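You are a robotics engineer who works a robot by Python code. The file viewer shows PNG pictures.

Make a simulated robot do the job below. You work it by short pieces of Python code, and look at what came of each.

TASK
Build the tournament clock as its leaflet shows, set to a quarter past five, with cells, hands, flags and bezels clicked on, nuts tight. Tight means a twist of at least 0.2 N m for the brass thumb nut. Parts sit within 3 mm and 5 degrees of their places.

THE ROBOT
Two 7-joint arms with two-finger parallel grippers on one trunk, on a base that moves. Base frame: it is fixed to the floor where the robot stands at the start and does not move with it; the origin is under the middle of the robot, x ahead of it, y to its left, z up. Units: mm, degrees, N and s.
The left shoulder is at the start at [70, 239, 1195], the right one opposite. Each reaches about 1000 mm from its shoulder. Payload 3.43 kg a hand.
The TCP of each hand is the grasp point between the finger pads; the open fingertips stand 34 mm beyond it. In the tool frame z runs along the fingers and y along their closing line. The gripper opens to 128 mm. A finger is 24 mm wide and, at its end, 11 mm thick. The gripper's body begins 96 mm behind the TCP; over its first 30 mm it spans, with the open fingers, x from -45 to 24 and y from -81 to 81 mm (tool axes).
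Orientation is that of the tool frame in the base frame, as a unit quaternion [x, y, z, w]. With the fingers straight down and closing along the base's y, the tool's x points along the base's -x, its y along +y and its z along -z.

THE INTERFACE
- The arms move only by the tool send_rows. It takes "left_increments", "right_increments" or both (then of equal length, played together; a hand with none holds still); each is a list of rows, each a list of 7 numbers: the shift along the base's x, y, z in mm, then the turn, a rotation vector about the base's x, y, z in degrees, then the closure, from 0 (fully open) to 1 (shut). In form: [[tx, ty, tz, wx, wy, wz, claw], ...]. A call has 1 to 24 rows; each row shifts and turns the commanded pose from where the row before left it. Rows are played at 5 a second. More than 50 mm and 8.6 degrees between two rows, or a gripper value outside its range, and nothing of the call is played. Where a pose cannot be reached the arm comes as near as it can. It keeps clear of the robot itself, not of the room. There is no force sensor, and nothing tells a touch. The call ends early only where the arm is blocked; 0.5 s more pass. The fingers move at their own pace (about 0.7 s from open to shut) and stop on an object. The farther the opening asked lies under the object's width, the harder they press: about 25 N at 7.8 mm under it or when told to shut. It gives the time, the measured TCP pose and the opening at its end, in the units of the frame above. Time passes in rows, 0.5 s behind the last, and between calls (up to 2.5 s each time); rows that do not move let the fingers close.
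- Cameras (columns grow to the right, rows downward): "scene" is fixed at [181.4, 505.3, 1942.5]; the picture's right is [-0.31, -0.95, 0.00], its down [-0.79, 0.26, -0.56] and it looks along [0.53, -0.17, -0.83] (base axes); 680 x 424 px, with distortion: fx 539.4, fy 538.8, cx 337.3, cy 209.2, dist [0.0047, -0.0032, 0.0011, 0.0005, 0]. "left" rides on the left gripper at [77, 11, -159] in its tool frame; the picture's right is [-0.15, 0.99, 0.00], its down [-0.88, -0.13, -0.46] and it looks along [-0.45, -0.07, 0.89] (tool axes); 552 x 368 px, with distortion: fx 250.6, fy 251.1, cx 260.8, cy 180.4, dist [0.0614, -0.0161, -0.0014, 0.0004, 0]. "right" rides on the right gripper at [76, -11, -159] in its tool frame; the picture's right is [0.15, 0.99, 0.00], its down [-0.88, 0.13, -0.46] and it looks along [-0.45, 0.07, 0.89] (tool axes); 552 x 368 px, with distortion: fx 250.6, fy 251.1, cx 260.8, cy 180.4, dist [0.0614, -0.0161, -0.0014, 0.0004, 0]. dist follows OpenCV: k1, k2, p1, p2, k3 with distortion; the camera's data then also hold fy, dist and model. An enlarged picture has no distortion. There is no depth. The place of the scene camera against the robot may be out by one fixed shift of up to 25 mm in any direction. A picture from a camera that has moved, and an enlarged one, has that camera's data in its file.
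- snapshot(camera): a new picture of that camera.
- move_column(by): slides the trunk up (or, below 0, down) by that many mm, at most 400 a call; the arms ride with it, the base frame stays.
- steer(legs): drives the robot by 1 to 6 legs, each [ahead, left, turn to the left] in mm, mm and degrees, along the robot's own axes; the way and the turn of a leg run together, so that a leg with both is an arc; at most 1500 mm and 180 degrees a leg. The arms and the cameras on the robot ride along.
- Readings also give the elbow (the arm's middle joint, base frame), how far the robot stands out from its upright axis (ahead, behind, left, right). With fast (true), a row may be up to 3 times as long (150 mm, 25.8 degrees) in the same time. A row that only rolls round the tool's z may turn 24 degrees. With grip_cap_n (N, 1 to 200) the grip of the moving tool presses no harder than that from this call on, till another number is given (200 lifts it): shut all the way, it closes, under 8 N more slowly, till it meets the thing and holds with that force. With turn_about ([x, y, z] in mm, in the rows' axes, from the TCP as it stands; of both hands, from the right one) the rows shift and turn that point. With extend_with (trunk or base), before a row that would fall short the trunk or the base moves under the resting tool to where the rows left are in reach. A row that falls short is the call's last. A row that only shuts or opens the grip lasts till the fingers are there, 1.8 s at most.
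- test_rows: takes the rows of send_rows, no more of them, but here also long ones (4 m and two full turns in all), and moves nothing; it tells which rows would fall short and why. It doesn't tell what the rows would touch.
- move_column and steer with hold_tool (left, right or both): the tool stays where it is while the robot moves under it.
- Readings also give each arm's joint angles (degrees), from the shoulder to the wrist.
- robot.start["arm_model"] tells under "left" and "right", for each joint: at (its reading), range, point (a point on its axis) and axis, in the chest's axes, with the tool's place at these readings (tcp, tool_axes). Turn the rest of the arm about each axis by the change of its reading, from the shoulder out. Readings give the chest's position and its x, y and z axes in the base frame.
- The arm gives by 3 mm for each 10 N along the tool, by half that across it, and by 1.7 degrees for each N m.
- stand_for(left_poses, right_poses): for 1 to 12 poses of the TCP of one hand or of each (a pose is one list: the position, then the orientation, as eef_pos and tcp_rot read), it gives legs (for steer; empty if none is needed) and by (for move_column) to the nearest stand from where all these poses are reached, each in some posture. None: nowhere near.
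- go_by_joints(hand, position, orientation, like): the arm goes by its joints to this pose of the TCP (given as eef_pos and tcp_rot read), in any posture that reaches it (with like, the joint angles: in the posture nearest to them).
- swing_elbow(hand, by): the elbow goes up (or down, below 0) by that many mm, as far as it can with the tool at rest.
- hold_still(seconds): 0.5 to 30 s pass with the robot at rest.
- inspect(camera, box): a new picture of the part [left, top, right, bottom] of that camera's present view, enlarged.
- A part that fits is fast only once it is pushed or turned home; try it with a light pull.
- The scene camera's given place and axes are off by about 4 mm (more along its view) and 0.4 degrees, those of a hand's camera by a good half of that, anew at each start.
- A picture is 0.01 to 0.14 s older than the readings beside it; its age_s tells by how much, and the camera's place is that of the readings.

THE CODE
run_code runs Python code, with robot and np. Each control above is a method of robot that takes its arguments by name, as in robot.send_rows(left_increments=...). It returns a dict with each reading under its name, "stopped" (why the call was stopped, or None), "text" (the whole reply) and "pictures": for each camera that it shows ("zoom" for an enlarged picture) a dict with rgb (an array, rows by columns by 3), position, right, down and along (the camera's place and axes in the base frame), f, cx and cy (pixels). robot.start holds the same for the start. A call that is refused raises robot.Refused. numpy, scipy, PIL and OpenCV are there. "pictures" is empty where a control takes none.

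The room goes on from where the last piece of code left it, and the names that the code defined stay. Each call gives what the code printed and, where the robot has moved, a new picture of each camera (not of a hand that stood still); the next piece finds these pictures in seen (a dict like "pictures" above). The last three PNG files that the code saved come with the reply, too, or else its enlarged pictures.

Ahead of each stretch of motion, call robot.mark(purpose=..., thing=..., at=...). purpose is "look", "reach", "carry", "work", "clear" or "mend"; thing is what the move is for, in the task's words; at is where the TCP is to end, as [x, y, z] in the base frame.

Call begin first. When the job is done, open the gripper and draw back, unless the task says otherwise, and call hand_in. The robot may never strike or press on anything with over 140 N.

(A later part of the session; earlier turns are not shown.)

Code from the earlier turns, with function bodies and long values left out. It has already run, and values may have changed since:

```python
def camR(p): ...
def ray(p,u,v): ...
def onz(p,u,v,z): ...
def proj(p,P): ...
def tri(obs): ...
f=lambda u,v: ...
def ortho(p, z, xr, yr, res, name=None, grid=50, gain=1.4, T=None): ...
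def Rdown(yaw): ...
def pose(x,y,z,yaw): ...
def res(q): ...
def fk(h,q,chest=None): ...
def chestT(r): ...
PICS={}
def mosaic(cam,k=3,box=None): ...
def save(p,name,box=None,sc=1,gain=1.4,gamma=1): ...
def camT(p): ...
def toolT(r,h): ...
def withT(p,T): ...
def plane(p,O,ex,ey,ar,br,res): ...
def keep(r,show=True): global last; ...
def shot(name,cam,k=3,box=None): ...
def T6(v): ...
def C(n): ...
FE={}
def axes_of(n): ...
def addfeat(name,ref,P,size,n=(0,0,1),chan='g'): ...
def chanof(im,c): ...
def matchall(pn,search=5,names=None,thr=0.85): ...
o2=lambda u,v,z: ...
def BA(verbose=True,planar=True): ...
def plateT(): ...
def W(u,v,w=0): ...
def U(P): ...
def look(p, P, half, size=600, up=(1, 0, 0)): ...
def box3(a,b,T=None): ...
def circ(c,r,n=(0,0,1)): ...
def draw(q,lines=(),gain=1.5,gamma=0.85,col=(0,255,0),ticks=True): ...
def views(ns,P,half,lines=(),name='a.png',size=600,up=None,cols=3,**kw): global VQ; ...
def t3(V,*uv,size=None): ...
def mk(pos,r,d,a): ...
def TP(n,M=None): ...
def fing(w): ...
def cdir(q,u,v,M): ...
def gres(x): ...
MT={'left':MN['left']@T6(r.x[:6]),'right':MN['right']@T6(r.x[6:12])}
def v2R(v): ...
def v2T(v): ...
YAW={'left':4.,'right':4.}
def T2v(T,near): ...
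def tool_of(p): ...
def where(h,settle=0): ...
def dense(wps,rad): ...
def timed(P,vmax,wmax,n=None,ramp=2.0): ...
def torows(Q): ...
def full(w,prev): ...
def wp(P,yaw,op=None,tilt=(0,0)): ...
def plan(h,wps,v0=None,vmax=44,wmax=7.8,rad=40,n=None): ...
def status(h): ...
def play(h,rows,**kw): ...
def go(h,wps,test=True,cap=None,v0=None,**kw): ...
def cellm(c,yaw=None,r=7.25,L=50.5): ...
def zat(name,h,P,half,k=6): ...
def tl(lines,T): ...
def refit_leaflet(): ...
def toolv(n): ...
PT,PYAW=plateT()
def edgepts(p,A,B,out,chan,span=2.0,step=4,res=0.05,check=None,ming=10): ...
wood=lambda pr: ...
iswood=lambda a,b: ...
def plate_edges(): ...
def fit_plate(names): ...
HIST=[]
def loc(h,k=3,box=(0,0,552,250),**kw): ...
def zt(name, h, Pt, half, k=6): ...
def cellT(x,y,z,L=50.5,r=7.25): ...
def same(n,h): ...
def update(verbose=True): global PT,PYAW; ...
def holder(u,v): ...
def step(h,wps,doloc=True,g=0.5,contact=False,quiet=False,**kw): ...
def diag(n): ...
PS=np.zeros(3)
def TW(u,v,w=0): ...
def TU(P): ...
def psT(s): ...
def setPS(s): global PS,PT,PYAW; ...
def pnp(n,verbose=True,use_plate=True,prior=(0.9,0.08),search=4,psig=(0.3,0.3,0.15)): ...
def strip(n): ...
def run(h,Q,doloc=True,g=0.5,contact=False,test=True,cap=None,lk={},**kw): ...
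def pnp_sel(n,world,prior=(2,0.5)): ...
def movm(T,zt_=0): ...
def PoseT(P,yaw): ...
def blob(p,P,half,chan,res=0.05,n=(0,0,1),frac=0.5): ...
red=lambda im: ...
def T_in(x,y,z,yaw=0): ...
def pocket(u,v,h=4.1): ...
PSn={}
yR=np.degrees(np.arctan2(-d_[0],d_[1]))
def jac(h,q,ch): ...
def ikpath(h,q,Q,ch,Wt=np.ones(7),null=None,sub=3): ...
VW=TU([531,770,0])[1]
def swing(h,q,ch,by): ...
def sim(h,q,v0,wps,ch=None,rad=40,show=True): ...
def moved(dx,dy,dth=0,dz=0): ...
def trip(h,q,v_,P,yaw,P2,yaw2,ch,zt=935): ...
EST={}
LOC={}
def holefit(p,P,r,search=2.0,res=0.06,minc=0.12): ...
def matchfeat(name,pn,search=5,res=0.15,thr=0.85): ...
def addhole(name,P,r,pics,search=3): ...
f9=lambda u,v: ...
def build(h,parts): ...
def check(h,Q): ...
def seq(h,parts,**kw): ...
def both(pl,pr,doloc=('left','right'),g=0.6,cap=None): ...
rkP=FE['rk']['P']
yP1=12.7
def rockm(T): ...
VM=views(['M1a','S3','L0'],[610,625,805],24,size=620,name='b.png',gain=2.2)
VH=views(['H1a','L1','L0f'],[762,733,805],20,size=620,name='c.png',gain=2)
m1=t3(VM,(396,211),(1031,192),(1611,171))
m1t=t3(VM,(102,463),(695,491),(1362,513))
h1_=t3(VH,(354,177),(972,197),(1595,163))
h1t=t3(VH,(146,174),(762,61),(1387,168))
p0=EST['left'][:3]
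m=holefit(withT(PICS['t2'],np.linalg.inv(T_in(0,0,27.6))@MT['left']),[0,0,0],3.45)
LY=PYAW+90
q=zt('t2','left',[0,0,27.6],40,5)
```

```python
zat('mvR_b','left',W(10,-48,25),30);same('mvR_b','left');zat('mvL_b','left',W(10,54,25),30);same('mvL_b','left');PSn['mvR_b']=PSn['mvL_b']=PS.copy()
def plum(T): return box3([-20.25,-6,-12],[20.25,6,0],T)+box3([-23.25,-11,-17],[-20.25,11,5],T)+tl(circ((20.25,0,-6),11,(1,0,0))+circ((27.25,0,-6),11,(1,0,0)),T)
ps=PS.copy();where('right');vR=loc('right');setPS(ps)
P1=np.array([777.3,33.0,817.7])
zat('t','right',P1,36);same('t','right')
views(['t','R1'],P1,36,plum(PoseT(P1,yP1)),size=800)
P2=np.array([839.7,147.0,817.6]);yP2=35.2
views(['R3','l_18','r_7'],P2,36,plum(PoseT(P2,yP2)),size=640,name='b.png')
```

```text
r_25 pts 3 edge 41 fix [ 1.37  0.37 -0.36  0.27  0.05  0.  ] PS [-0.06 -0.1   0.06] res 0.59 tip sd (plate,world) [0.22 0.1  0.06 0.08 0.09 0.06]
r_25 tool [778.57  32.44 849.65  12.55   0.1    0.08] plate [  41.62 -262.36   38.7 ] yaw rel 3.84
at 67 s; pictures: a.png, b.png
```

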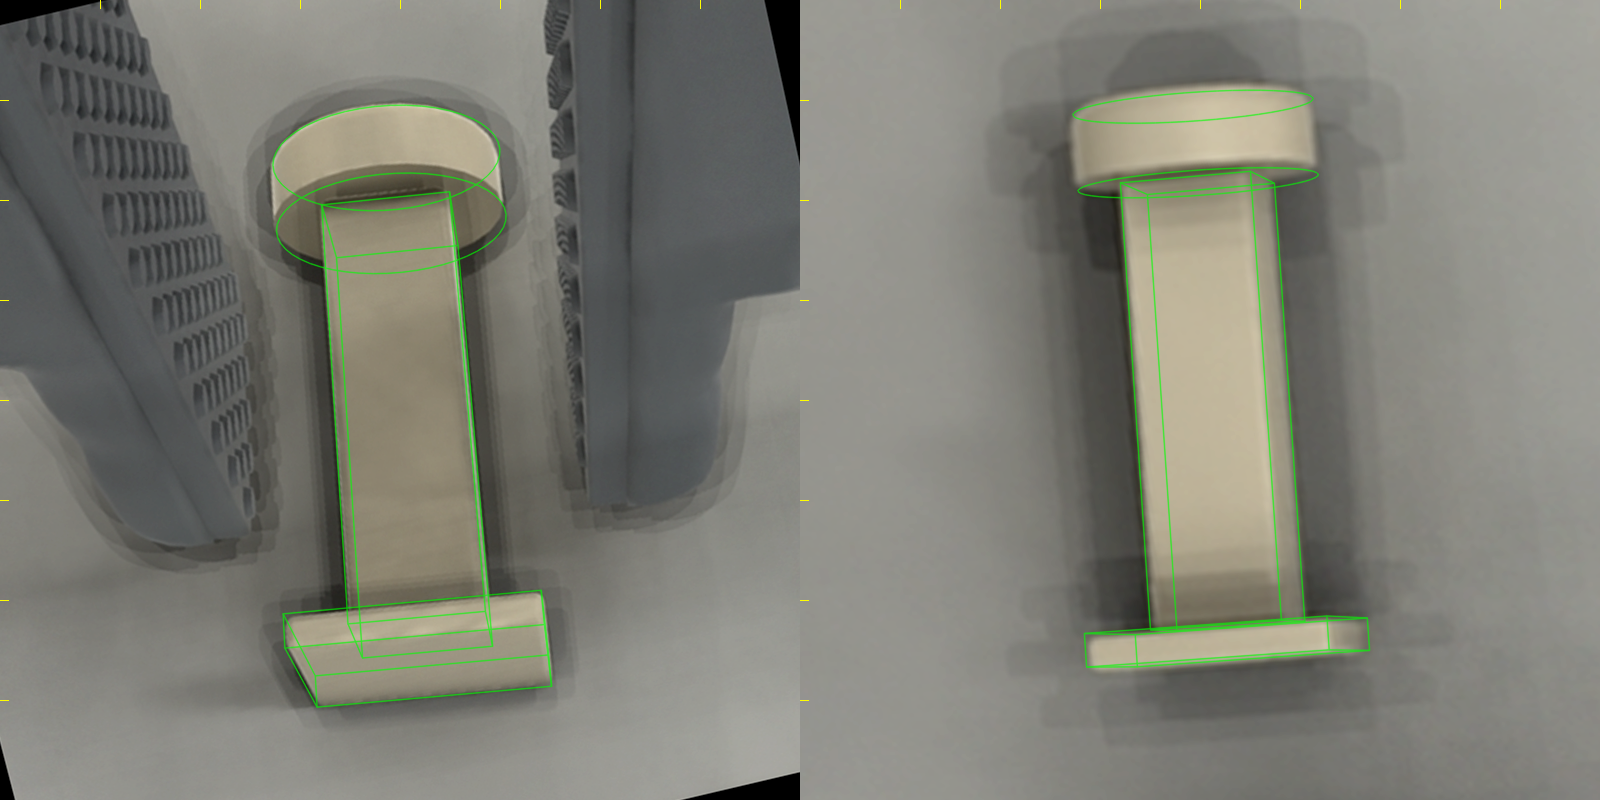

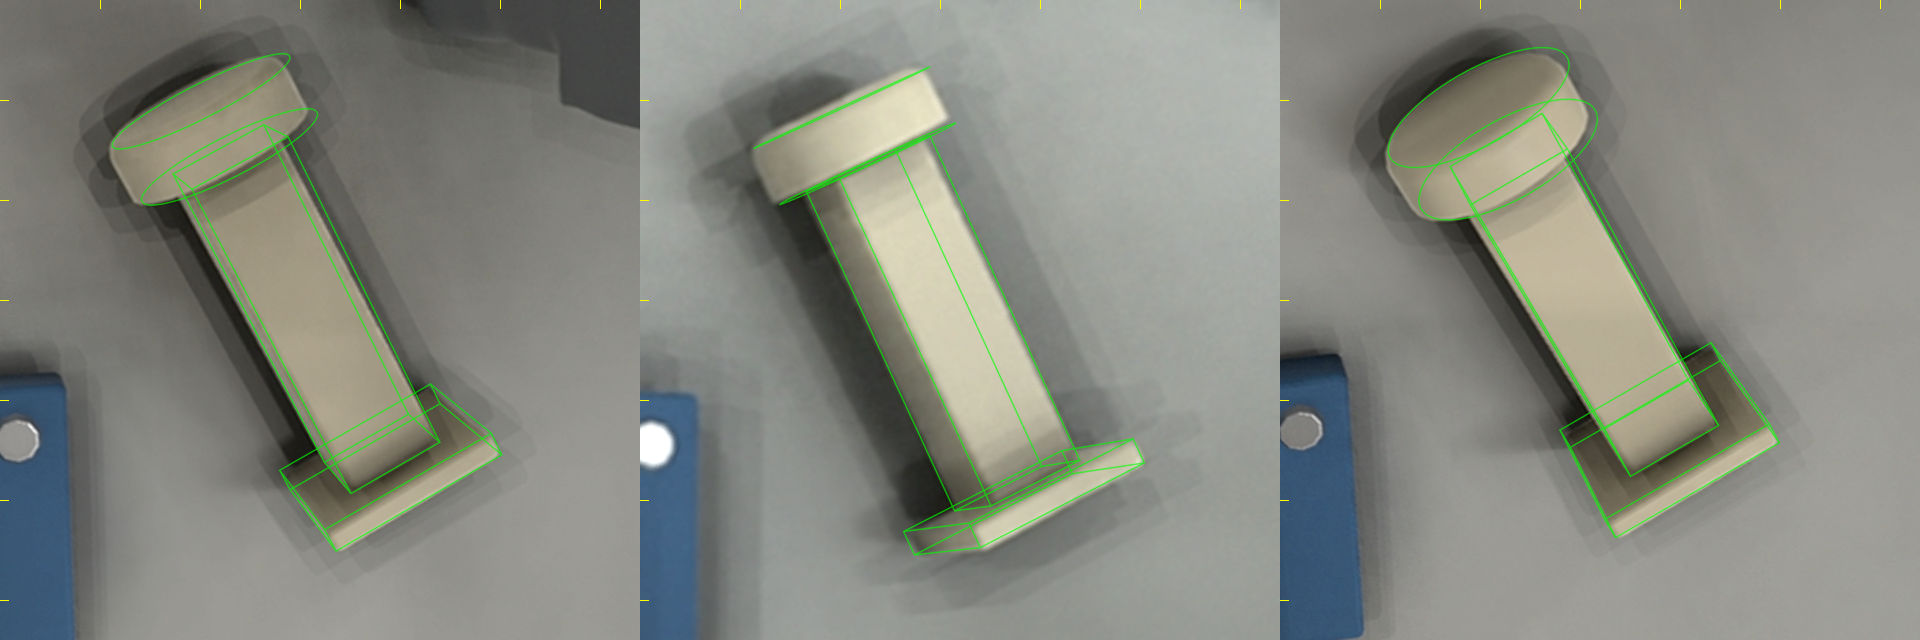

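```python
yP2=36.0;P2=np.array([839.7,147.2,817.6])
EST['right']=HIST[-4][2][:6]*0+vR*0.6+0.4*np.r_[777.3,33,849,yP1,0,0]
robot.mark(purpose="reach",thing="plunger",at=[777.3,33,846.8])
both([('grip',22)],[([wp([777.3,33,846.8],yP1,18)],dict(n=1)),('grip',0)],doloc=('right',),cap=25,g=0.3)
gz=LOC['right'][1][2]-P1[2];print('stem top at tool z',gz)
robot.mark(purpose="carry",thing="plunger",at=list(W(86,-52,48)))
pl_=EST['left'][:3];pr_=EST['right'][:3]
both([([wp([*pl_[:2],935],PYAW+90,24),wp([790,480,985],yP2,28)],dict(rad=40))],
     [([wp([*pr_[:2],935],yP1),wp(W(86,-52.1,124),PYAW),wp(W(86,-52.1,gz+18.4+16),PYAW)],dict(rad=40))],doloc=('right',))
q=zt('t2','right',[0,0,gz],36)
V=views([q],[0,0,gz],36,plum(T_in(0,0,gz)),size=900,up=(-1,0,0))
```

```text
left predicted q [  77.   69.  -93.  128. -103.   81.  -25.] elbow [ 533.  548. 1153.] wall min 139 tightest j4 16
left at [747.76 295.75 855.26  98.67  -0.05  -0.26] plate [51.17  2.82 44.31] open 22.3 elbow [532.0, 549.4, 1151.3] q [76.5, 69.0, -92.7, 127.9, -103.7, 80.7, -25.6]
left 2 rows; miss [-2.64  2.7   0.01 -0.09 -0.05 -0.26]
right at [779.4   30.95 849.    12.54   0.15  -0.1 ] plate [  42.26 -263.72   38.05] open 10.9 elbow [843.7, -298.6, 1137.5] q [82.7, 4.3, -99.8, 106.1, -100.0, 82.0, -85.0]
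r_26 pts 3 edge 40 fix [ 1.54  0.25 -0.43  0.25  0.04  0.  ] PS [-0.04 -0.06  0.07] res 0.57 tip sd (plate,world) [0.22 0.1  0.06 0.08 0.09 0.06]
r_26 tool [778.19  32.27 849.17  12.56   0.1    0.15] plate [  41.18 -262.52   38.23] yaw rel 3.84
right 2 rows; miss [ 0.77 -0.86  2.37 -0.14  0.1   0.15]
stem top at tool z 31.473497382434743
left predicted q [  89.   79.  -85.  105.  -89.   94. -123.] elbow [ 461.  570. 1199.] wall min 106 tightest j4 15
right predicted q [ 259.  -53.  276.  107. -398.  -39. -339.] elbow [ 166.   16. 1240.] wall min 609 tightest j5 -234
NOT MOVED: right hand would fall short: row 8, 9 (row 8: joint 2 at its end (1 is at the shoulder); short by 8.0 mm and 0.0 degrees; no clear posture reaches the last pose from here; it does with the base 71.0 mm ahead and 71.0 to the left; it does with the tool turned by [9.0, 12.0, 0.0] degrees about the base axes; with extend_with the robot looks for a place from which the rows are in reach)
at 69 s; pictures: scene, right, left, a.png
```

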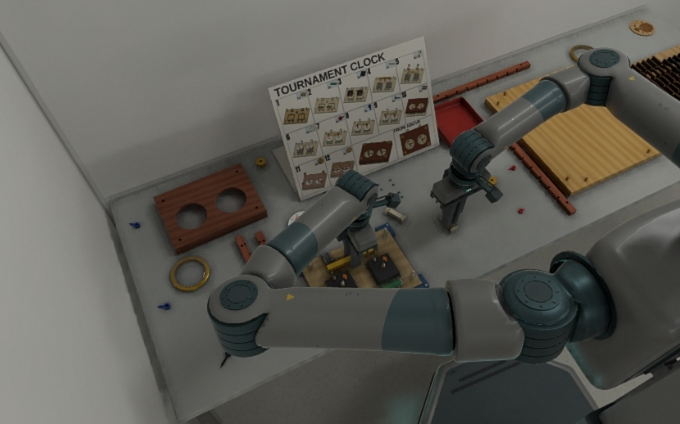

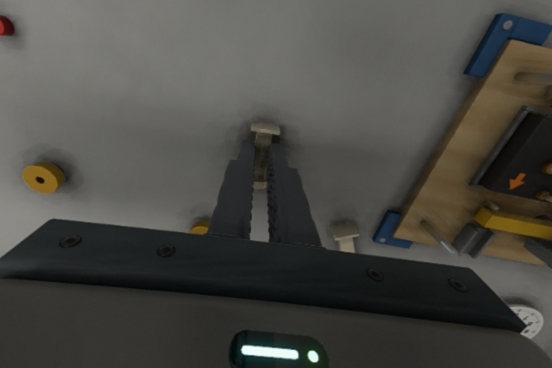

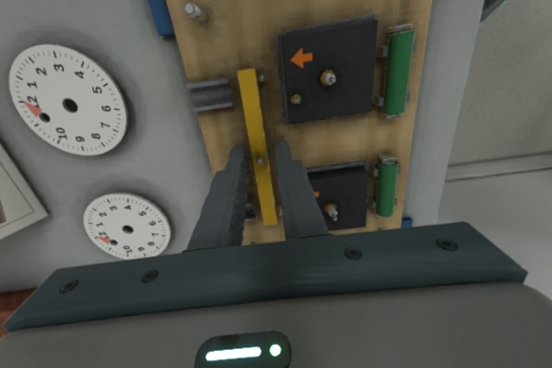

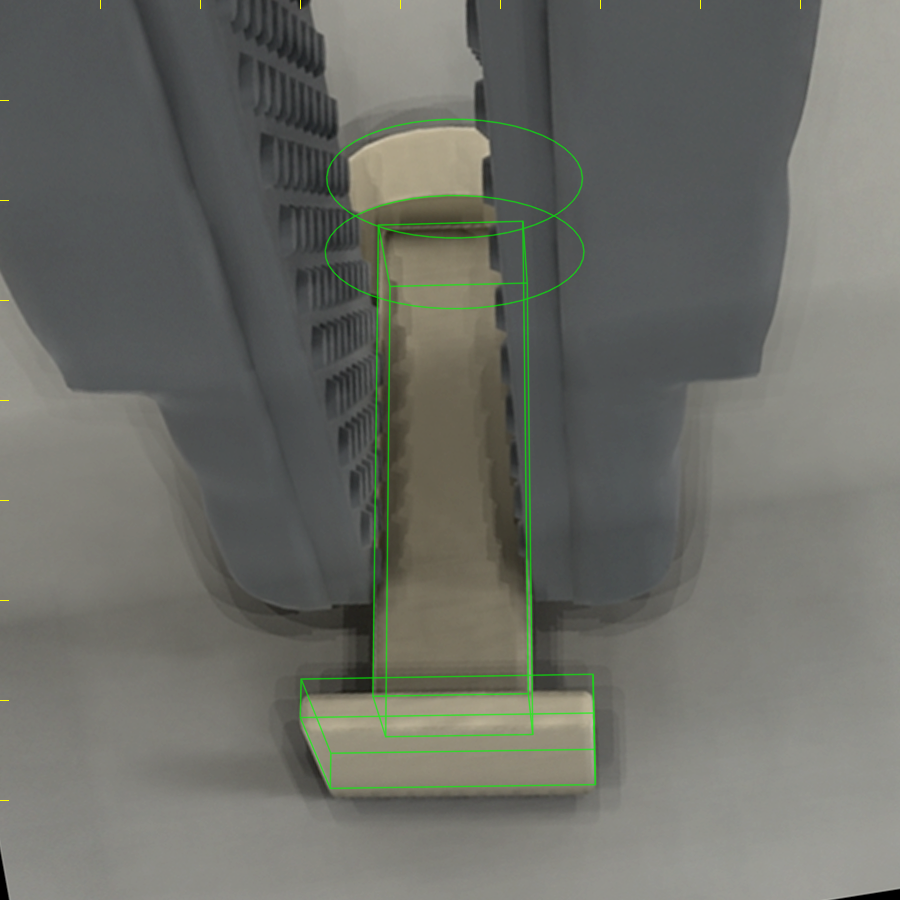

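```python
def static(h,base,P):
    b=np.array(base[:2]);th=np.radians(base[2]);s=1 if h=='left' else -1
    S=b+np.array([[np.cos(th),-np.sin(th)],[np.sin(th),np.cos(th)]])@[71,s*239];d=np.array(P[:2])-S;dh=np.linalg.norm(d);D=np.hypot(dh,P[2]+236-1195-(base[3] if len(base)>3 else 0))
    if D>765: return 'FAR%d'%D
    a=np.degrees(np.arccos((430**2+D*D-339**2)/(2*430*D)));j4=180-np.degrees(np.arccos((430**2+339**2-D*D)/(2*430*339)))
    ang=np.degrees(np.arctan2(d[1],d[0]));j2=s*(ang-base[2])+a;E=S+430*np.array([np.cos(np.radians(ang+s*a)),np.sin(np.radians(ang+s*a))])
    return '%d/%d'%(j2,j4)+('/w%d'%(VW-TU([*E,0])[1]-81) if h=='left' else '')
TR={'chR':W(86,-52,50),'flagR':W(23.5,-41,55),'flagL':W(23.5,63,55),'dialR':W(0,-52,60),'dialL':W(0,52,60),'stFR':W(76,-99,80),'stNR':W(-53,-99,80),'f1':[757,-163,837],'f2':[890,-210,837]}
TL={'pl2':P2+[0,0,30],'chL':W(86,52,50),'dA':[880,376,843],'dialL':W(0,52,60),'dialR':W(0,-52,60),'f1':[757,-163,837],'h1':[770,728,836],'m1':[619,618,836],'case':[1000,590,865],'h2':[1015,775,836],'nL2':[1107,431,842],'bz':[840,670,842]}
for base in[(330,-98,4.3),(330,-98,20),(345,-75,22),(360,-70,28),(400,-60,25)]:
    print(base);print('  R',{k:static('right',base,P) for k,P in TR.items()});print('  L',{k:static('left',base,P) for k,P in TL.items()})
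```

```text
(330, -98, 4.3)
  R {'chR': '-30/51', 'flagR': '-31/61', 'flagL': '-50/26', 'dialR': '-29/67', 'dialL': '-46/38', 'stFR': '-22/65', 'stNR': '-23/85', 'f1': '26/119', 'f2': '31/99'}
  L {'pl2': '39/105/w264', 'chL': '68/108/w127', 'dA': '57/87/w168', 'dialL': '76/123/w103', 'dialR': '61/128/w153', 'f1': '-1/99/w560', 'h1': '72/45/w116', 'm1': '97/91/w84', 'case': 'FAR766', 'h2': 'FAR900', 'nL2': 'FAR787', 'bz': '65/47/w138'}
(330, -98, 20)
  R {'chR': '-10/68', 'flagR': '-12/76', 'flagL': '-28/50', 'dialR': '-11/81', 'dialL': '-26/57', 'stFR': '-3/80', 'stNR': '-8/96', 'f1': '44/130', 'f2': '53/111'}
  L {'pl2': '18/92/w282', 'chL': '44/97/w142', 'dA': '33/73/w196', 'dialL': '52/113/w111', 'dialR': '39/117/w164', 'f1': '-17/88/w546', 'h1': '44/28/w143', 'm1': '73/84/w70', 'case': 'FAR819', 'h2': 'FAR945', 'nL2': 'FAR848', 'bz': '36/27/w178'}
(345, -75, 22)
  R {'chR': '-5/77', 'flagR': '-8/84', 'flagL': '-22/61', 'dialR': '-7/89', 'dialL': '-21/67', 'stFR': '1/88', 'stNR': '-5/103', 'f1': '50/135', 'f2': '60/116'}
  L {'pl2': '14/93/w275', 'chL': '41/100/w126', 'dA': '30/76/w177', 'dialL': '49/116/w95', 'dialR': '35/118/w155', 'f1': '-22/86/w547', 'h1': '46/39/w105', 'm1': '72/89/w48', 'case': 'FAR801', 'h2': 'FAR926', 'nL2': 'FAR835', 'bz': '38/38/w139'}
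(360, -70, 28)
  R {'chR': '2/86', 'flagR': '-1/91', 'flagL': '-15/70', 'dialR': '-1/96', 'dialL': '-14/75', 'stFR': '8/96', 'stNR': '0/109', 'f1': '59/141', 'f2': '71/122'}
  L {'pl2': '7/91/w278', 'chL': '34/98/w128', 'dA': '23/74/w182', 'dialL': '42/114/w97', 'dialR': '28/117/w157', 'f1': '-28/84/w546', 'h1': '38/36/w110', 'm1': '64/88/w46', 'case': 'FAR810', 'h2': 'FAR933', 'nL2': 'FAR844', 'bz': '30/34/w146'}
(400, -60, 25)
  R {'chR': '-2/89', 'flagR': '-7/93', 'flagL': '-19/72', 'dialR': '-7/98', 'dialL': '-19/77', 'stFR': '3/99', 'stNR': '-6/111', 'f1': '53/145', 'f2': '68/127'}
  L {'pl2': '12/101/w260', 'chL': '41/108/w105', 'dA': '32/86/w148', 'dialL': '49/123/w79', 'dialR': '32/126/w144', 'f1': '-27/91/w555', 'h1': '51/53/w72', 'm1': '75/96/w40', 'case': '15/18/w244', 'h2': 'FAR886', 'nL2': 'FAR791', 'bz': '43/53/w98'}
at 69 s; pictures: none, as the robot has not moved
```

```python
robot.mark(purpose="carry",thing="plunger",at=list(W(86,-52,48)))
both([([wp([*pl_[:2],945],PYAW+90,26)],dict(vmax=35))],[([wp([*pr_[:2],945],yP1)],dict(vmax=35))],doloc=())
r=keep(robot.steer(legs=[[24,8,23]]));EST={};LOC={};YAW['left']+=23;YAW['right']+=23
vL=where('left');vR=where('right');print(vL,vR)
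q=zt('t2','right',[0,0,gz],36)
V=views([q],[0,0,gz],36,plum(T_in(0.8,0,gz)),size=700,up=(-1,0,0))
```

```text
left predicted q [ 86.  70. -87. 130. -92.  90. -26.] elbow [ 528.  552. 1185.] wall min 134 tightest j4 14
left at [750.21 294.07 946.42  98.79  -0.22  -0.05] plate [ 53.2    0.5  135.48] open 25.3 elbow [530.1, 551.4, 1184.0] q [87.8, 70.0, -89.0, 130.0, -91.3, 89.4, -25.7]
left 5 rows; miss [ 0.19 -0.01  1.42  0.08 -0.22 -0.05]
right at [776.65  31.3  944.97  12.57   0.23  -0.05] plate [  39.51 -263.24  134.03] open 10.8 elbow [846.7, -300.1, 1196.8] q [90.6, 4.7, -92.4, 108.9, -90.3, 87.4, -84.0]
right 5 rows; miss [-1.13 -1.32 -0.03 -0.13  0.23 -0.05]
time: 72.0
left_eef_pos: [588.4, 439.4, 945.6]
left_tcp_rot: [0.872, -0.49, 0.002, 0.002]
left_gripper_width: 25.3
left_joint angles: [87.8, 69.9, -89.0, 130.0, -91.4, 89.4, -25.7]
left_elbow: [284.9, 592.3, 1185.2]
right_eef_pos: [713.2, 208.5, 942.6]
right_tcp_rot: [-0.303, 0.953, 0.001, -0.002]
right_gripper_width: 10.8
right_joint angles: [90.6, 4.8, -92.4, 108.9, -90.3, 87.4, -84.0]
right_elbow: [908.8, -71.7, 1198.3]
trunk travel left (down, up): [-673.0, 267.0]
robot x, y, heading: [351.0, -80.9, 27.0]
stands out: [568.0, 299.0, 704.0, 312.0]
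chest position: [356.0, -77.7, 1192.4]
chest axes: [[0.8899, 0.4561, -0.0038], [-0.4561, 0.8899, -0.0014], [0.0028, 0.003, 1.0]]
[588.19 440.71 946.3  121.56  -0.21  -0.09] [714.42 206.86 943.55  35.27   0.13  -0.03]
at 72 s; pictures: scene, right, left, a.png
```

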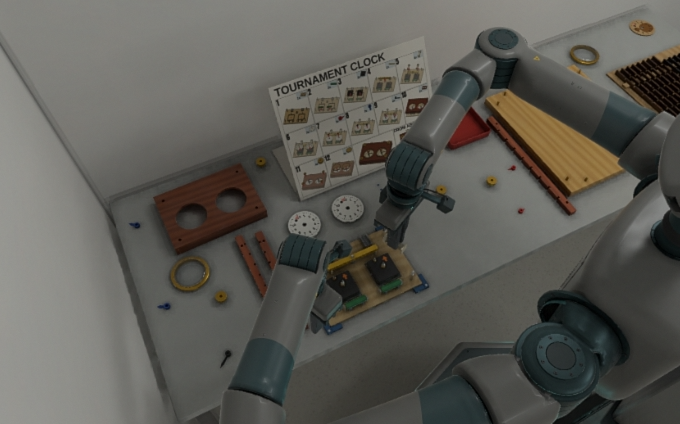

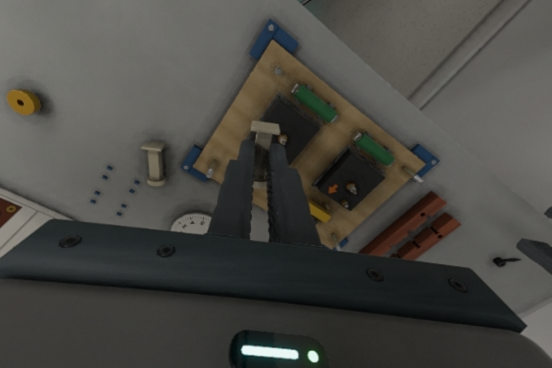

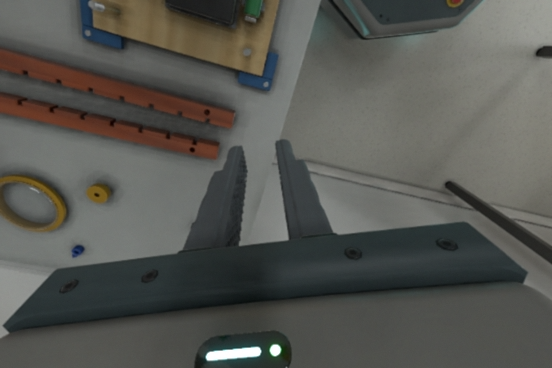

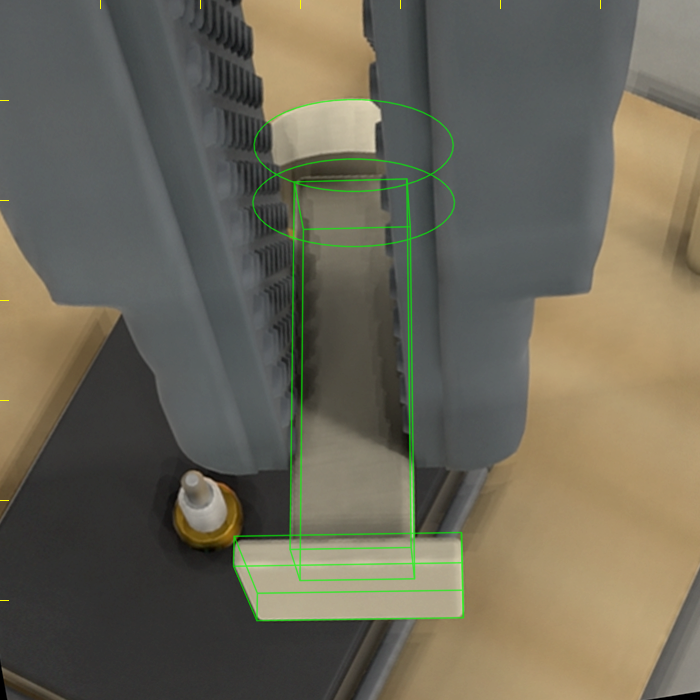

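```python
vR=loc('right');EST['right']=vR.copy()
v=seq('right',[([wp(W(86.85,-52.1,112),PYAW),wp(W(86.85,-52.1,63),PYAW)],dict(rad=30,vmax=30))],g=0.7)
def chan(vc): return box3([67.1,vc-9.55,6.4],[97.4,vc-6.55,11.5],PT)+box3([67.1,vc+6.55,6.4],[97.4,vc+9.55,11.5],PT)
zat('t','right',W(75,-52,15),40);same('t','right')
Tt=v2T(v)
views(['t'],W(75,-52,15),36,chan(-52.1)+rockm(PoseT(W(53.8,-0.1,17.6),PYAW))+plum(Tt@T_in(0.85,0,gz)),size=900)
ps=PS.copy();setPS(PSn['mvR_b']);views(['l_24'],W(80,-52,10),25,chan(-52.1),size=600,name='b.png');setPS(ps)
```

```text
r_27 pts 12 edge 125 fix [ 1.28  0.99 -0.13  0.02  0.02 -0.07] PS [-0.19 -0.29  0.07] res 0.74 tip sd (plate,world) [0.08 0.07 0.09 0.09 0.08 0.09]
r_27 tool [714.07 208.36 944.1   35.34   0.11  -0.03] plate [  4.62 -78.52 133.15] yaw rel 26.62
right at [787.95 247.48 874.3    8.77   0.04  -0.06] plate [ 83.57 -51.05  63.36] open 10.8 elbow [905.7, -71.0, 1151.4] q [84.9, 4.7, -96.2, 93.4, -95.7, 83.6, -72.2]
r_28 pts 7 edge 80 fix [-0.49  1.6   1.16 -0.01 -0.04  0.08] PS [ 0.01 -0.28  0.05] res 0.41 tip sd (plate,world) [0.07 0.08 0.12 0.1  0.09 0.12]
r_28 tool [790.01 247.5  874.01   8.69   0.05  -0.07] plate [ 85.44 -51.31  63.07] yaw rel -0.01
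7 rows; miss(plate axes) [-1.23  0.76  0.07 -0.04  0.05 -0.07]
at 74 s; pictures: scene, right, a.png, b.png
```

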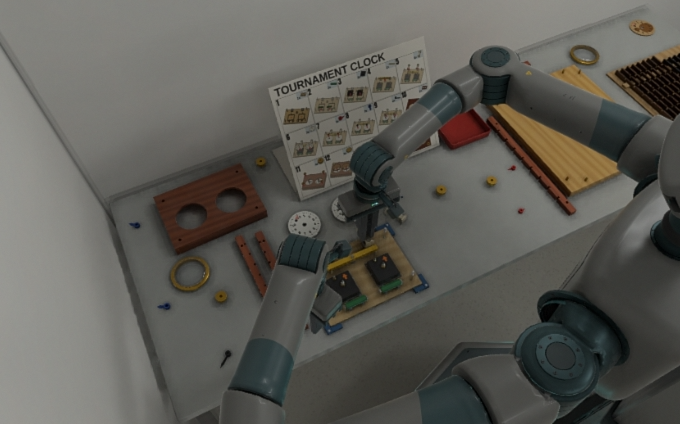

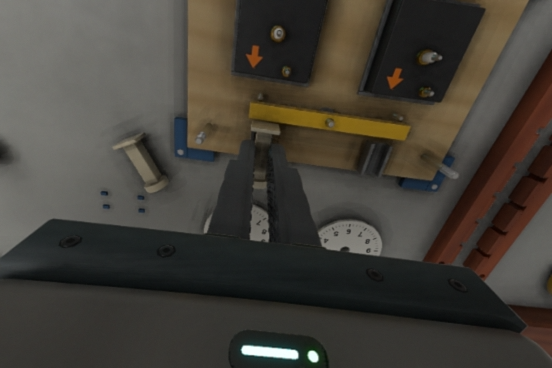

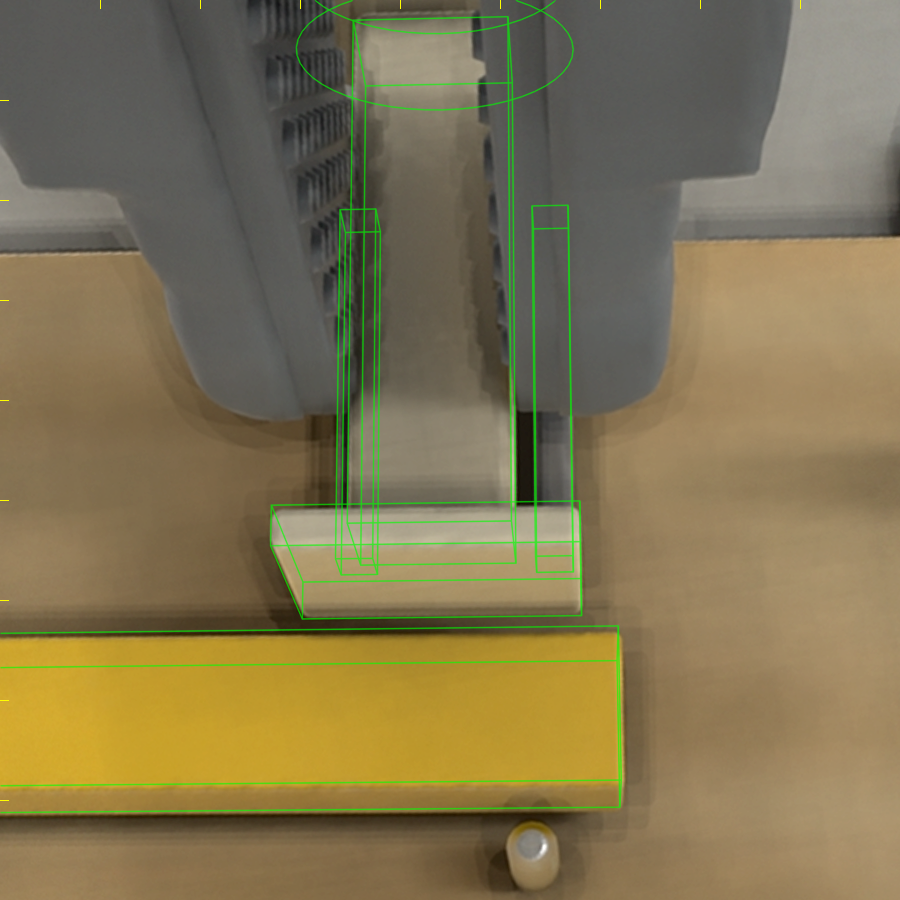

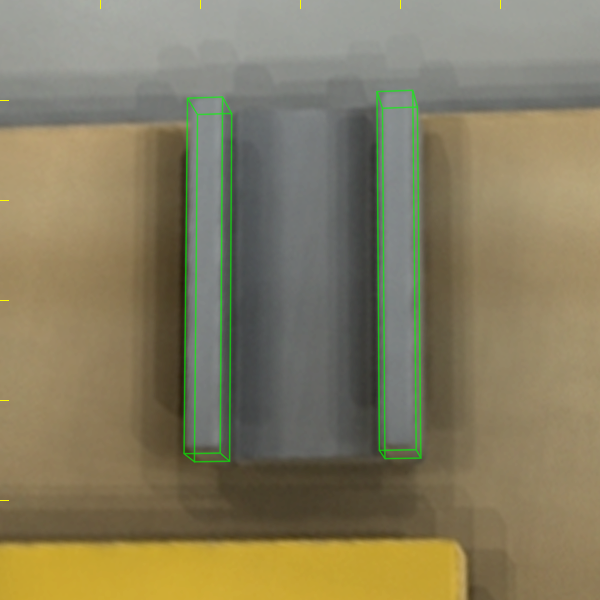

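```python
v=seq('right',[([wp(W(86.75,-52.2,58),PYAW),wp(W(86.75,-52.2,48.8),PYAW)],dict(vmax=4,rad=2))],contact=True)
zat('t','right',W(75,-52,15),40);same('t','right')
views(['t'],W(75,-52,15),36,chan(-52.2)+plum(v2T(v)@T_in(0.85,0,gz)),size=700)
```

```text
right at [791.73 245.58 861.18   8.66   0.2   -0.15] plate [ 86.85 -53.47  50.24] open 10.8 elbow [904.3, -74.6, 1143.3] q [83.8, 5.0, -96.9, 93.0, -96.8, 82.6, -72.7]
r_29 pts 6 edge 78 fix [ 0.55  0.88  1.15  0.1   0.02 -0.05] PS [-0.   -0.26  0.04] res 0.38 tip sd (plate,world) [0.07 0.07 0.12 0.09 0.08 0.12]
r_29 tool [792.55 246.45 860.43   8.72   0.16  -0.06] plate [ 87.81 -52.74  49.49] yaw rel 0.03
6 rows; miss(plate axes) [ 1.04 -0.53  0.69  0.02  0.16 -0.06]
at 76 s; pictures: scene, right, a.png
```

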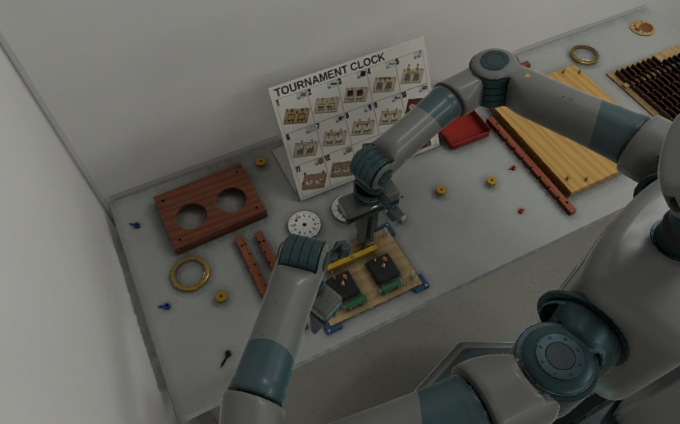

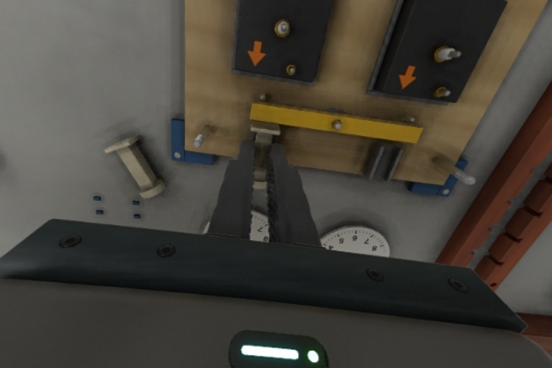

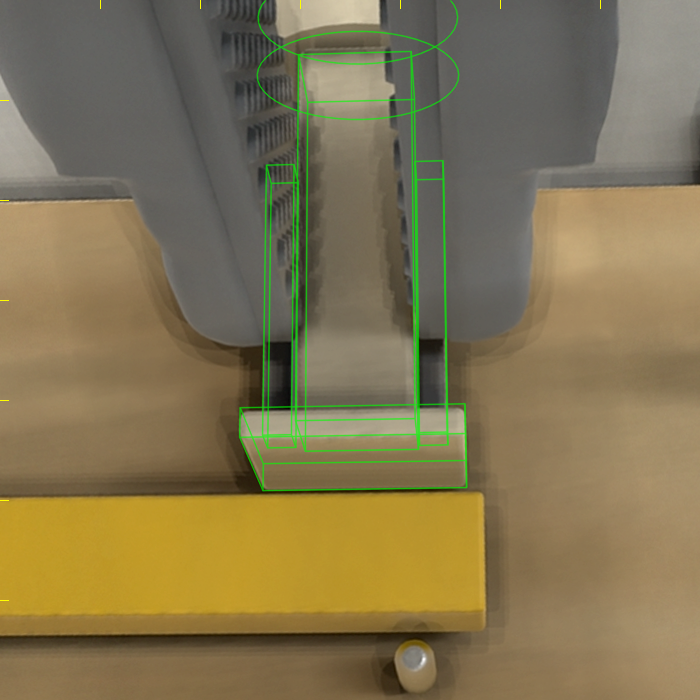

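```python
VF1=views(['r_11','R1','R0f','S2'],[757,-164,805],18,size=480,up=(1,0,0),cols=4)
VF2=views(['F2a','R1','S2'],[884,-207,805],18,size=600,up=(1,0,0),name='b.png')
f2=t3(VF2,(353,203),(960,204),(1570,210));f2t=t3(VF2,(54,196),(660,199),(1268,173));print('dir',np.degrees(np.arctan2(*(f2t-f2)[1::-1])),np.linalg.norm((f2t-f2)[:2]))
```

```text
plate [ 114.67 -518.2    -2.49] world [ 889.42 -209.61  808.45] err [0.28 0.12 0.17]
plate [ 117.96 -501.72   -9.55] world [ 890.17 -192.83  801.39] err [0.2  0.22 0.02]
dir 87.41516671846477 16.804114333247217
at 76 s; pictures: a.png, b.png
```

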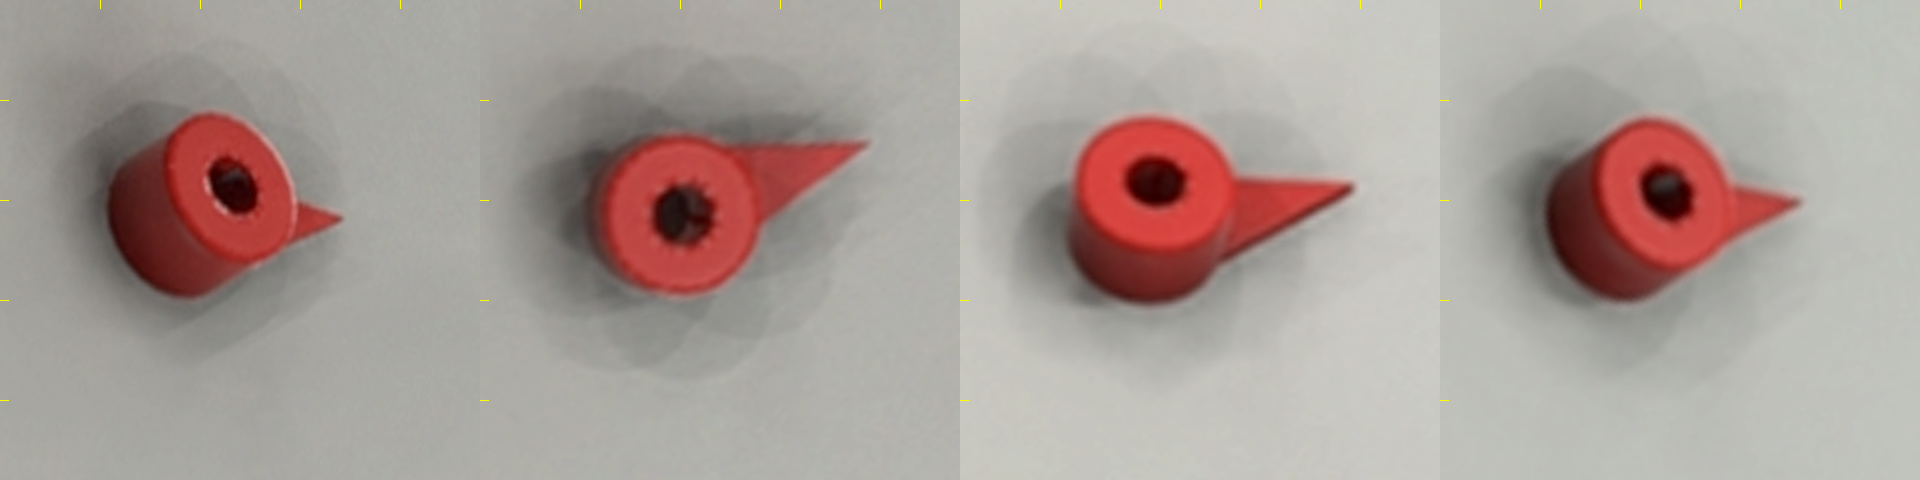

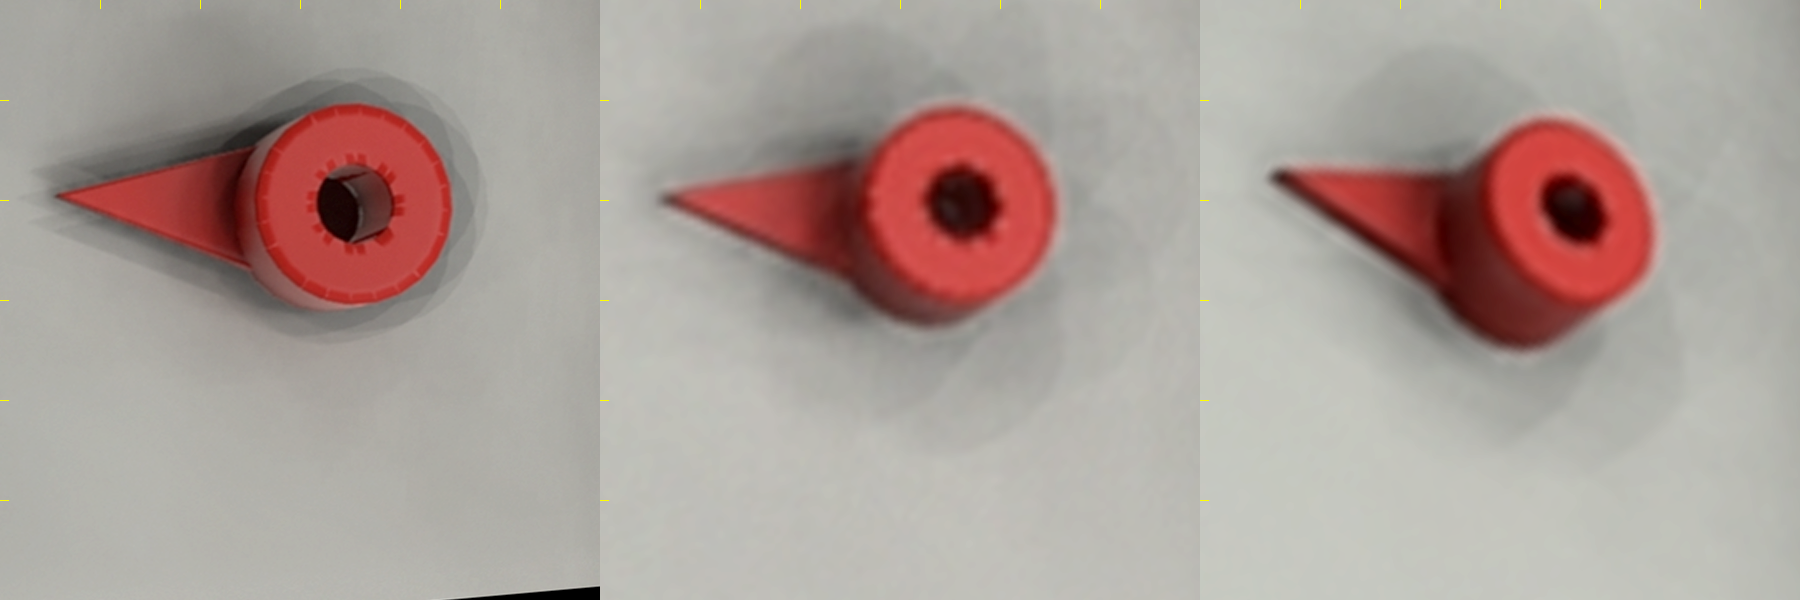

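```python
f1=t3(VF1,(231,187),(682,215),(1155,182),(1666,192));f1t=t3(VF1,(344,218),(871,143),(1356,185),(1803,202));yF1=np.degrees(np.arctan2(*(f1t-f1)[1::-1]));yF2=np.degrees(np.arctan2(*(f2t-f2)[1::-1]));print(yF1)
addhole('f1',f1,2.2,['r_11','R1','R0f','S2','L0f','r_21']);addhole('f2',f2,2.2,['F2a','R1','S2','r_14','S1'])
def armgap(QL,QR):
    n=max(len(QL),len(QR));out=[]
    QL=np.vstack([QL]+[QL[-1:]]*(n-len(QL)));QR=np.vstack([QR]+[QR[-1:]]*(n-len(QR)))
    o={h:ikpath(h,last[h+'_joint angles'],Q,chestT(last),sub=2) for h,Q in(('left',QL),('right',QR))}
    for i in range(n-1):
        S={}
        for h,Q in(('left',QL),('right',QR)):
            p=o[h][i][1];T=v2T(Q[i+1]);t=np.linspace(0,1,6)[:,None]
            pts=[(x,60) for x in p[1]+(p[3]-p[1])*t]+[(x,55) for x in p[3]+(p[5]-p[3])*t]+[((T@[*x,1])[:3],r) for x,r in(([0,0,-190],50),([-10,45,-120],42),([-10,-45,-120],42),([-10,0,-120],42),([85,0,-170],35),([0,0,-40],30),([0,0,15],30))]
            S[h]=(np.array([a for a,b in pts]),np.array([b for a,b in pts]))
        out.append((np.linalg.norm(S['left'][0][:,None]-S['right'][0][None],axis=2)-S['left'][1][:,None]-S['right'][1][None]).min())
    return np.round(out)
robot.mark(purpose="clear",thing="plunger",at=list(W(87,-52.5,70)))
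v=seq('right',[('grip',22)],doloc=False,contact=True)
vL=loc('left');EST['left']=vL.copy()
pr_=EST['right'][:3]
pr=[([wp([*pr_[:2],925],PYAW,24),wp([790,-80,915],yF1+15,24),wp([*f1[:2],868],yF1,24),wp([*f1[:2],856],yF1,24)],dict(rad=35))]
pl=[([wp([*P2[:2],935],yP2,28),wp([*P2[:2],848],yP2,28)],dict(rad=40,n=19))]
print(armgap(build('left',pl),build('right',pr)))
```

```text
plate [  -6.96 -449.69   -1.98] world [ 758.83 -160.26  808.96] err [0.29 0.13 0.4  0.26]
plate [  -4.12 -466.29   -8.35] world [ 764.14 -176.24  802.59] err [0.15 0.09 0.34 0.3 ]
-71.63041069247338
f1 [ 758.79 -160.27  809.12] r 2.27 {'r_11': np.float64(0.16), 'R1': np.float64(0.18), 'R0f': np.float64(0.42), 'S2': np.float64(0.23), 'L0f': np.float64(0.21)}
f2 [ 889.41 -209.56  808.95] r 2.27 {'F2a': np.float64(0.18), 'R1': np.float64(0.16), 'S2': np.float64(0.23), 'r_14': np.float64(0.12), 'S1': np.float64(0.13)}
right at [791.79 245.   859.68   8.72   0.22  -0.07] plate [ 86.84 -54.05  48.74] open 22.0 elbow [905.3, -72.8, 1142.1] q [83.8, 5.0, -97.0, 93.0, -96.8, 82.6, -72.7]
1 rows; miss(plate axes) [ 0.07 -1.85 -0.06  0.02  0.22 -0.07]
l_30 pts 5 edge 49 fix [-1.26 -1.9   0.6  -0.03 -0.1  -0.01] PS [-0.09 -0.14  0.1 ] res 0.76 tip sd (plate,world) [0.18 0.12 0.37 0.16 0.13 0.37]
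l_30 tool [589.09 439.93 945.51 121.51  -0.17  -0.17] plate [-83.81 169.22 134.57] yaw rel 112.75
[ 99.  80.  80.  88.  91.  92.  91.  93.  97. 105. 117. 132. 139. 130. 117. 112. 111. 111. 111.]
at 77 s; pictures: scene, right, 913_zoom.png, 914_zoom.png, 915_zoom.png
```

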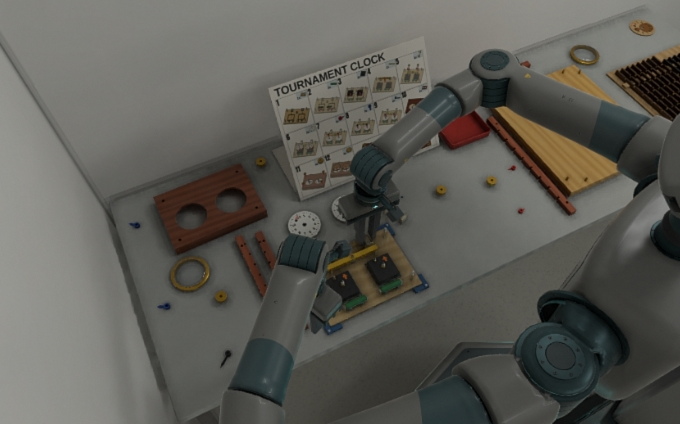

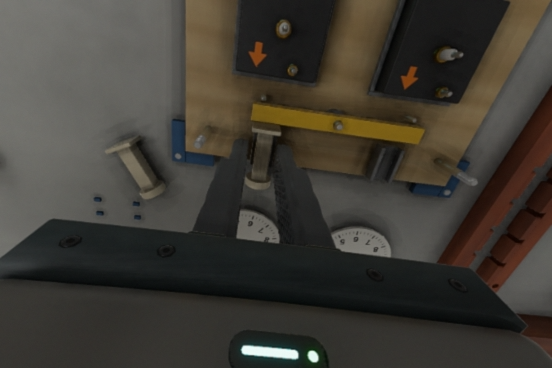

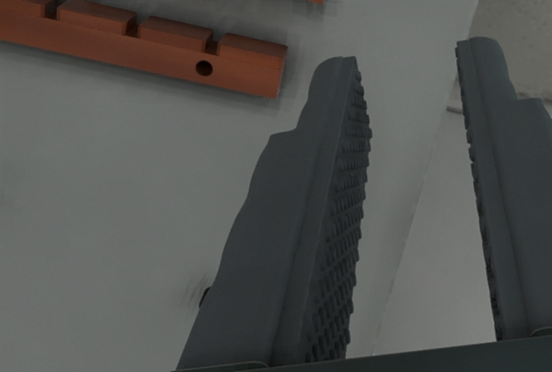

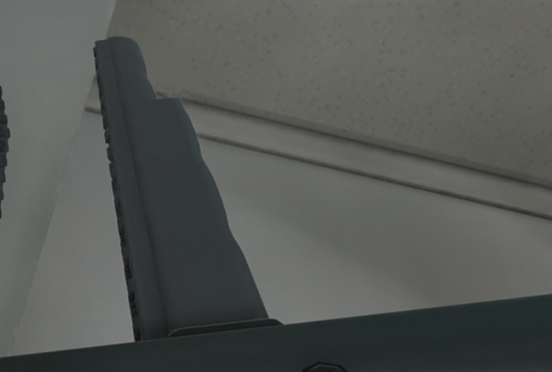

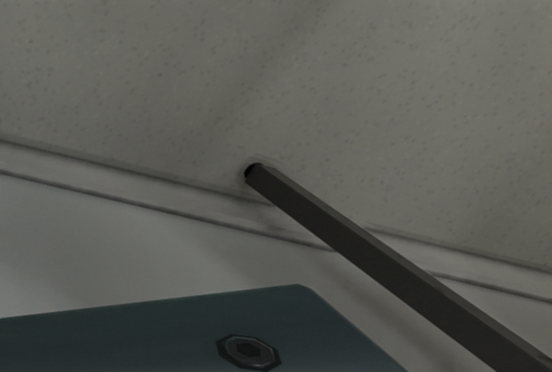

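```python
robot.mark(purpose="reach",thing="plunger",at=[*P2[:2],847])
pl=[([wp([*P2[:2],935],yP2,28),wp([*P2[:2],847],yP2,28)],dict(rad=40,n=19))]
both(pl,pr)
zat('t','left',P2,36);same('t','left')
views(['t'],P2,36,plum(PoseT(P2,yP2)),size=700)
```

```text
left predicted q [  81.   14.  -95.  101. -100.   84.  -83.] elbow [ 644.  419. 1123.] wall min 57 tightest j4 14
right predicted q [  60.   60.  -80.  149. -111.   94.    6.] elbow [ 875. -481. 1077.] wall min 808 tightest j4 -5
NOT MOVED: right hand would fall short: row 12, 13 (row 12: joint 4 at its end (1 is at the shoulder); short by 45.0 mm and 7.0 degrees; the last pose is in reach with the trunk moved by 100.0 mm; with extend_with the robot looks for a place from which the rows are in reach)
at 77 s; pictures: scene, a.png
```

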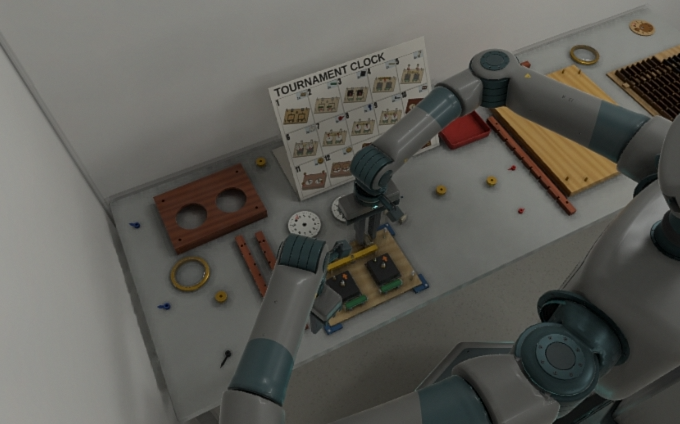

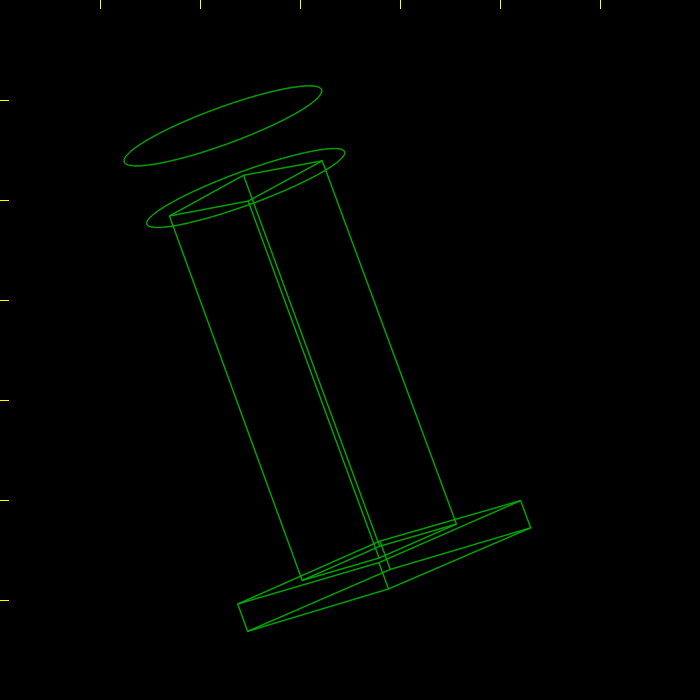

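```python
robot.mark(purpose="clear",thing="plunger",at=[*pr_[:2],960])
eL,eR=EST['left'].copy(),EST['right'].copy();c0_=last['chest position'][2]
r=keep(robot.move_column(by=100),False);print(r['chest position'],r['trunk travel left (down, up)']);LOC={}
EST['left']=eL+[0,0,100,0,0,0];EST['right']=eR+[0,0,100,0,0,0];print(where('left')-EST['left'],where('right')-EST['right'])
pr=[([wp([*f1[:2],915],yF1,24),wp([*f1[:2],856],yF1,24)],dict(rad=35))]
pl=[([wp([*P2[:2],935],yP2,28),wp([*P2[:2],849],yP2,28)],dict(rad=40,n=18))]
print(armgap(build('left',pl),build('right',pr)))
robot.mark(purpose="reach",thing="plunger",at=[*P2[:2],847])
both(pl,pr)
zat('t','left',P2,36);same('t','left')
views(['t'],P2,36,plum(PoseT(P2,yP2)),size=700)
```

```text
[355.7, -77.6, 1293.4] [-773.0, 167.0]
[-1.78  0.56 -0.44 -0.04 -0.17  0.15] [ 0.35  0.15 -0.83  0.02  0.03  0.  ]
[107. 109. 115. 119. 118. 114. 113. 115. 120. 128. 139. 147. 136. 121. 113. 111. 111. 111.]
left predicted q [  74.   13. -101.   95. -107.   78.  -86.] elbow [ 638.  405. 1168.] wall min 57 tightest j4 14
right predicted q [  49.   58.  -87.  142. -128.   87.    2.] elbow [ 852. -485. 1130.] wall min 812 tightest j4 -0
NOT MOVED: right hand would fall short: row 11 (row 11: joint 4 at its end (1 is at the shoulder); short by 20.0 mm and 4.0 degrees; another posture of the arm reaches the last pose; with extend_with the robot looks for a place from which the rows are in reach)
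Traceback (most recent call last):
  File "code78", line 11, in <module>
    zat('t','left',P2,36);same('t','left')
                          ~~~~^^^^^^^^^^^^
  File "code34", line 4, in same
    def same(n,h): ALIAS[n]=LOC[h][0];POSEFIX[n]=POSEFIX[LOC[h][0]];return n
                            ~~~^^^
KeyError: 'left'
at 78 s; pictures: scene, right, left, 930_zoom.png, 931_zoom.png, 932_zoom.png
```

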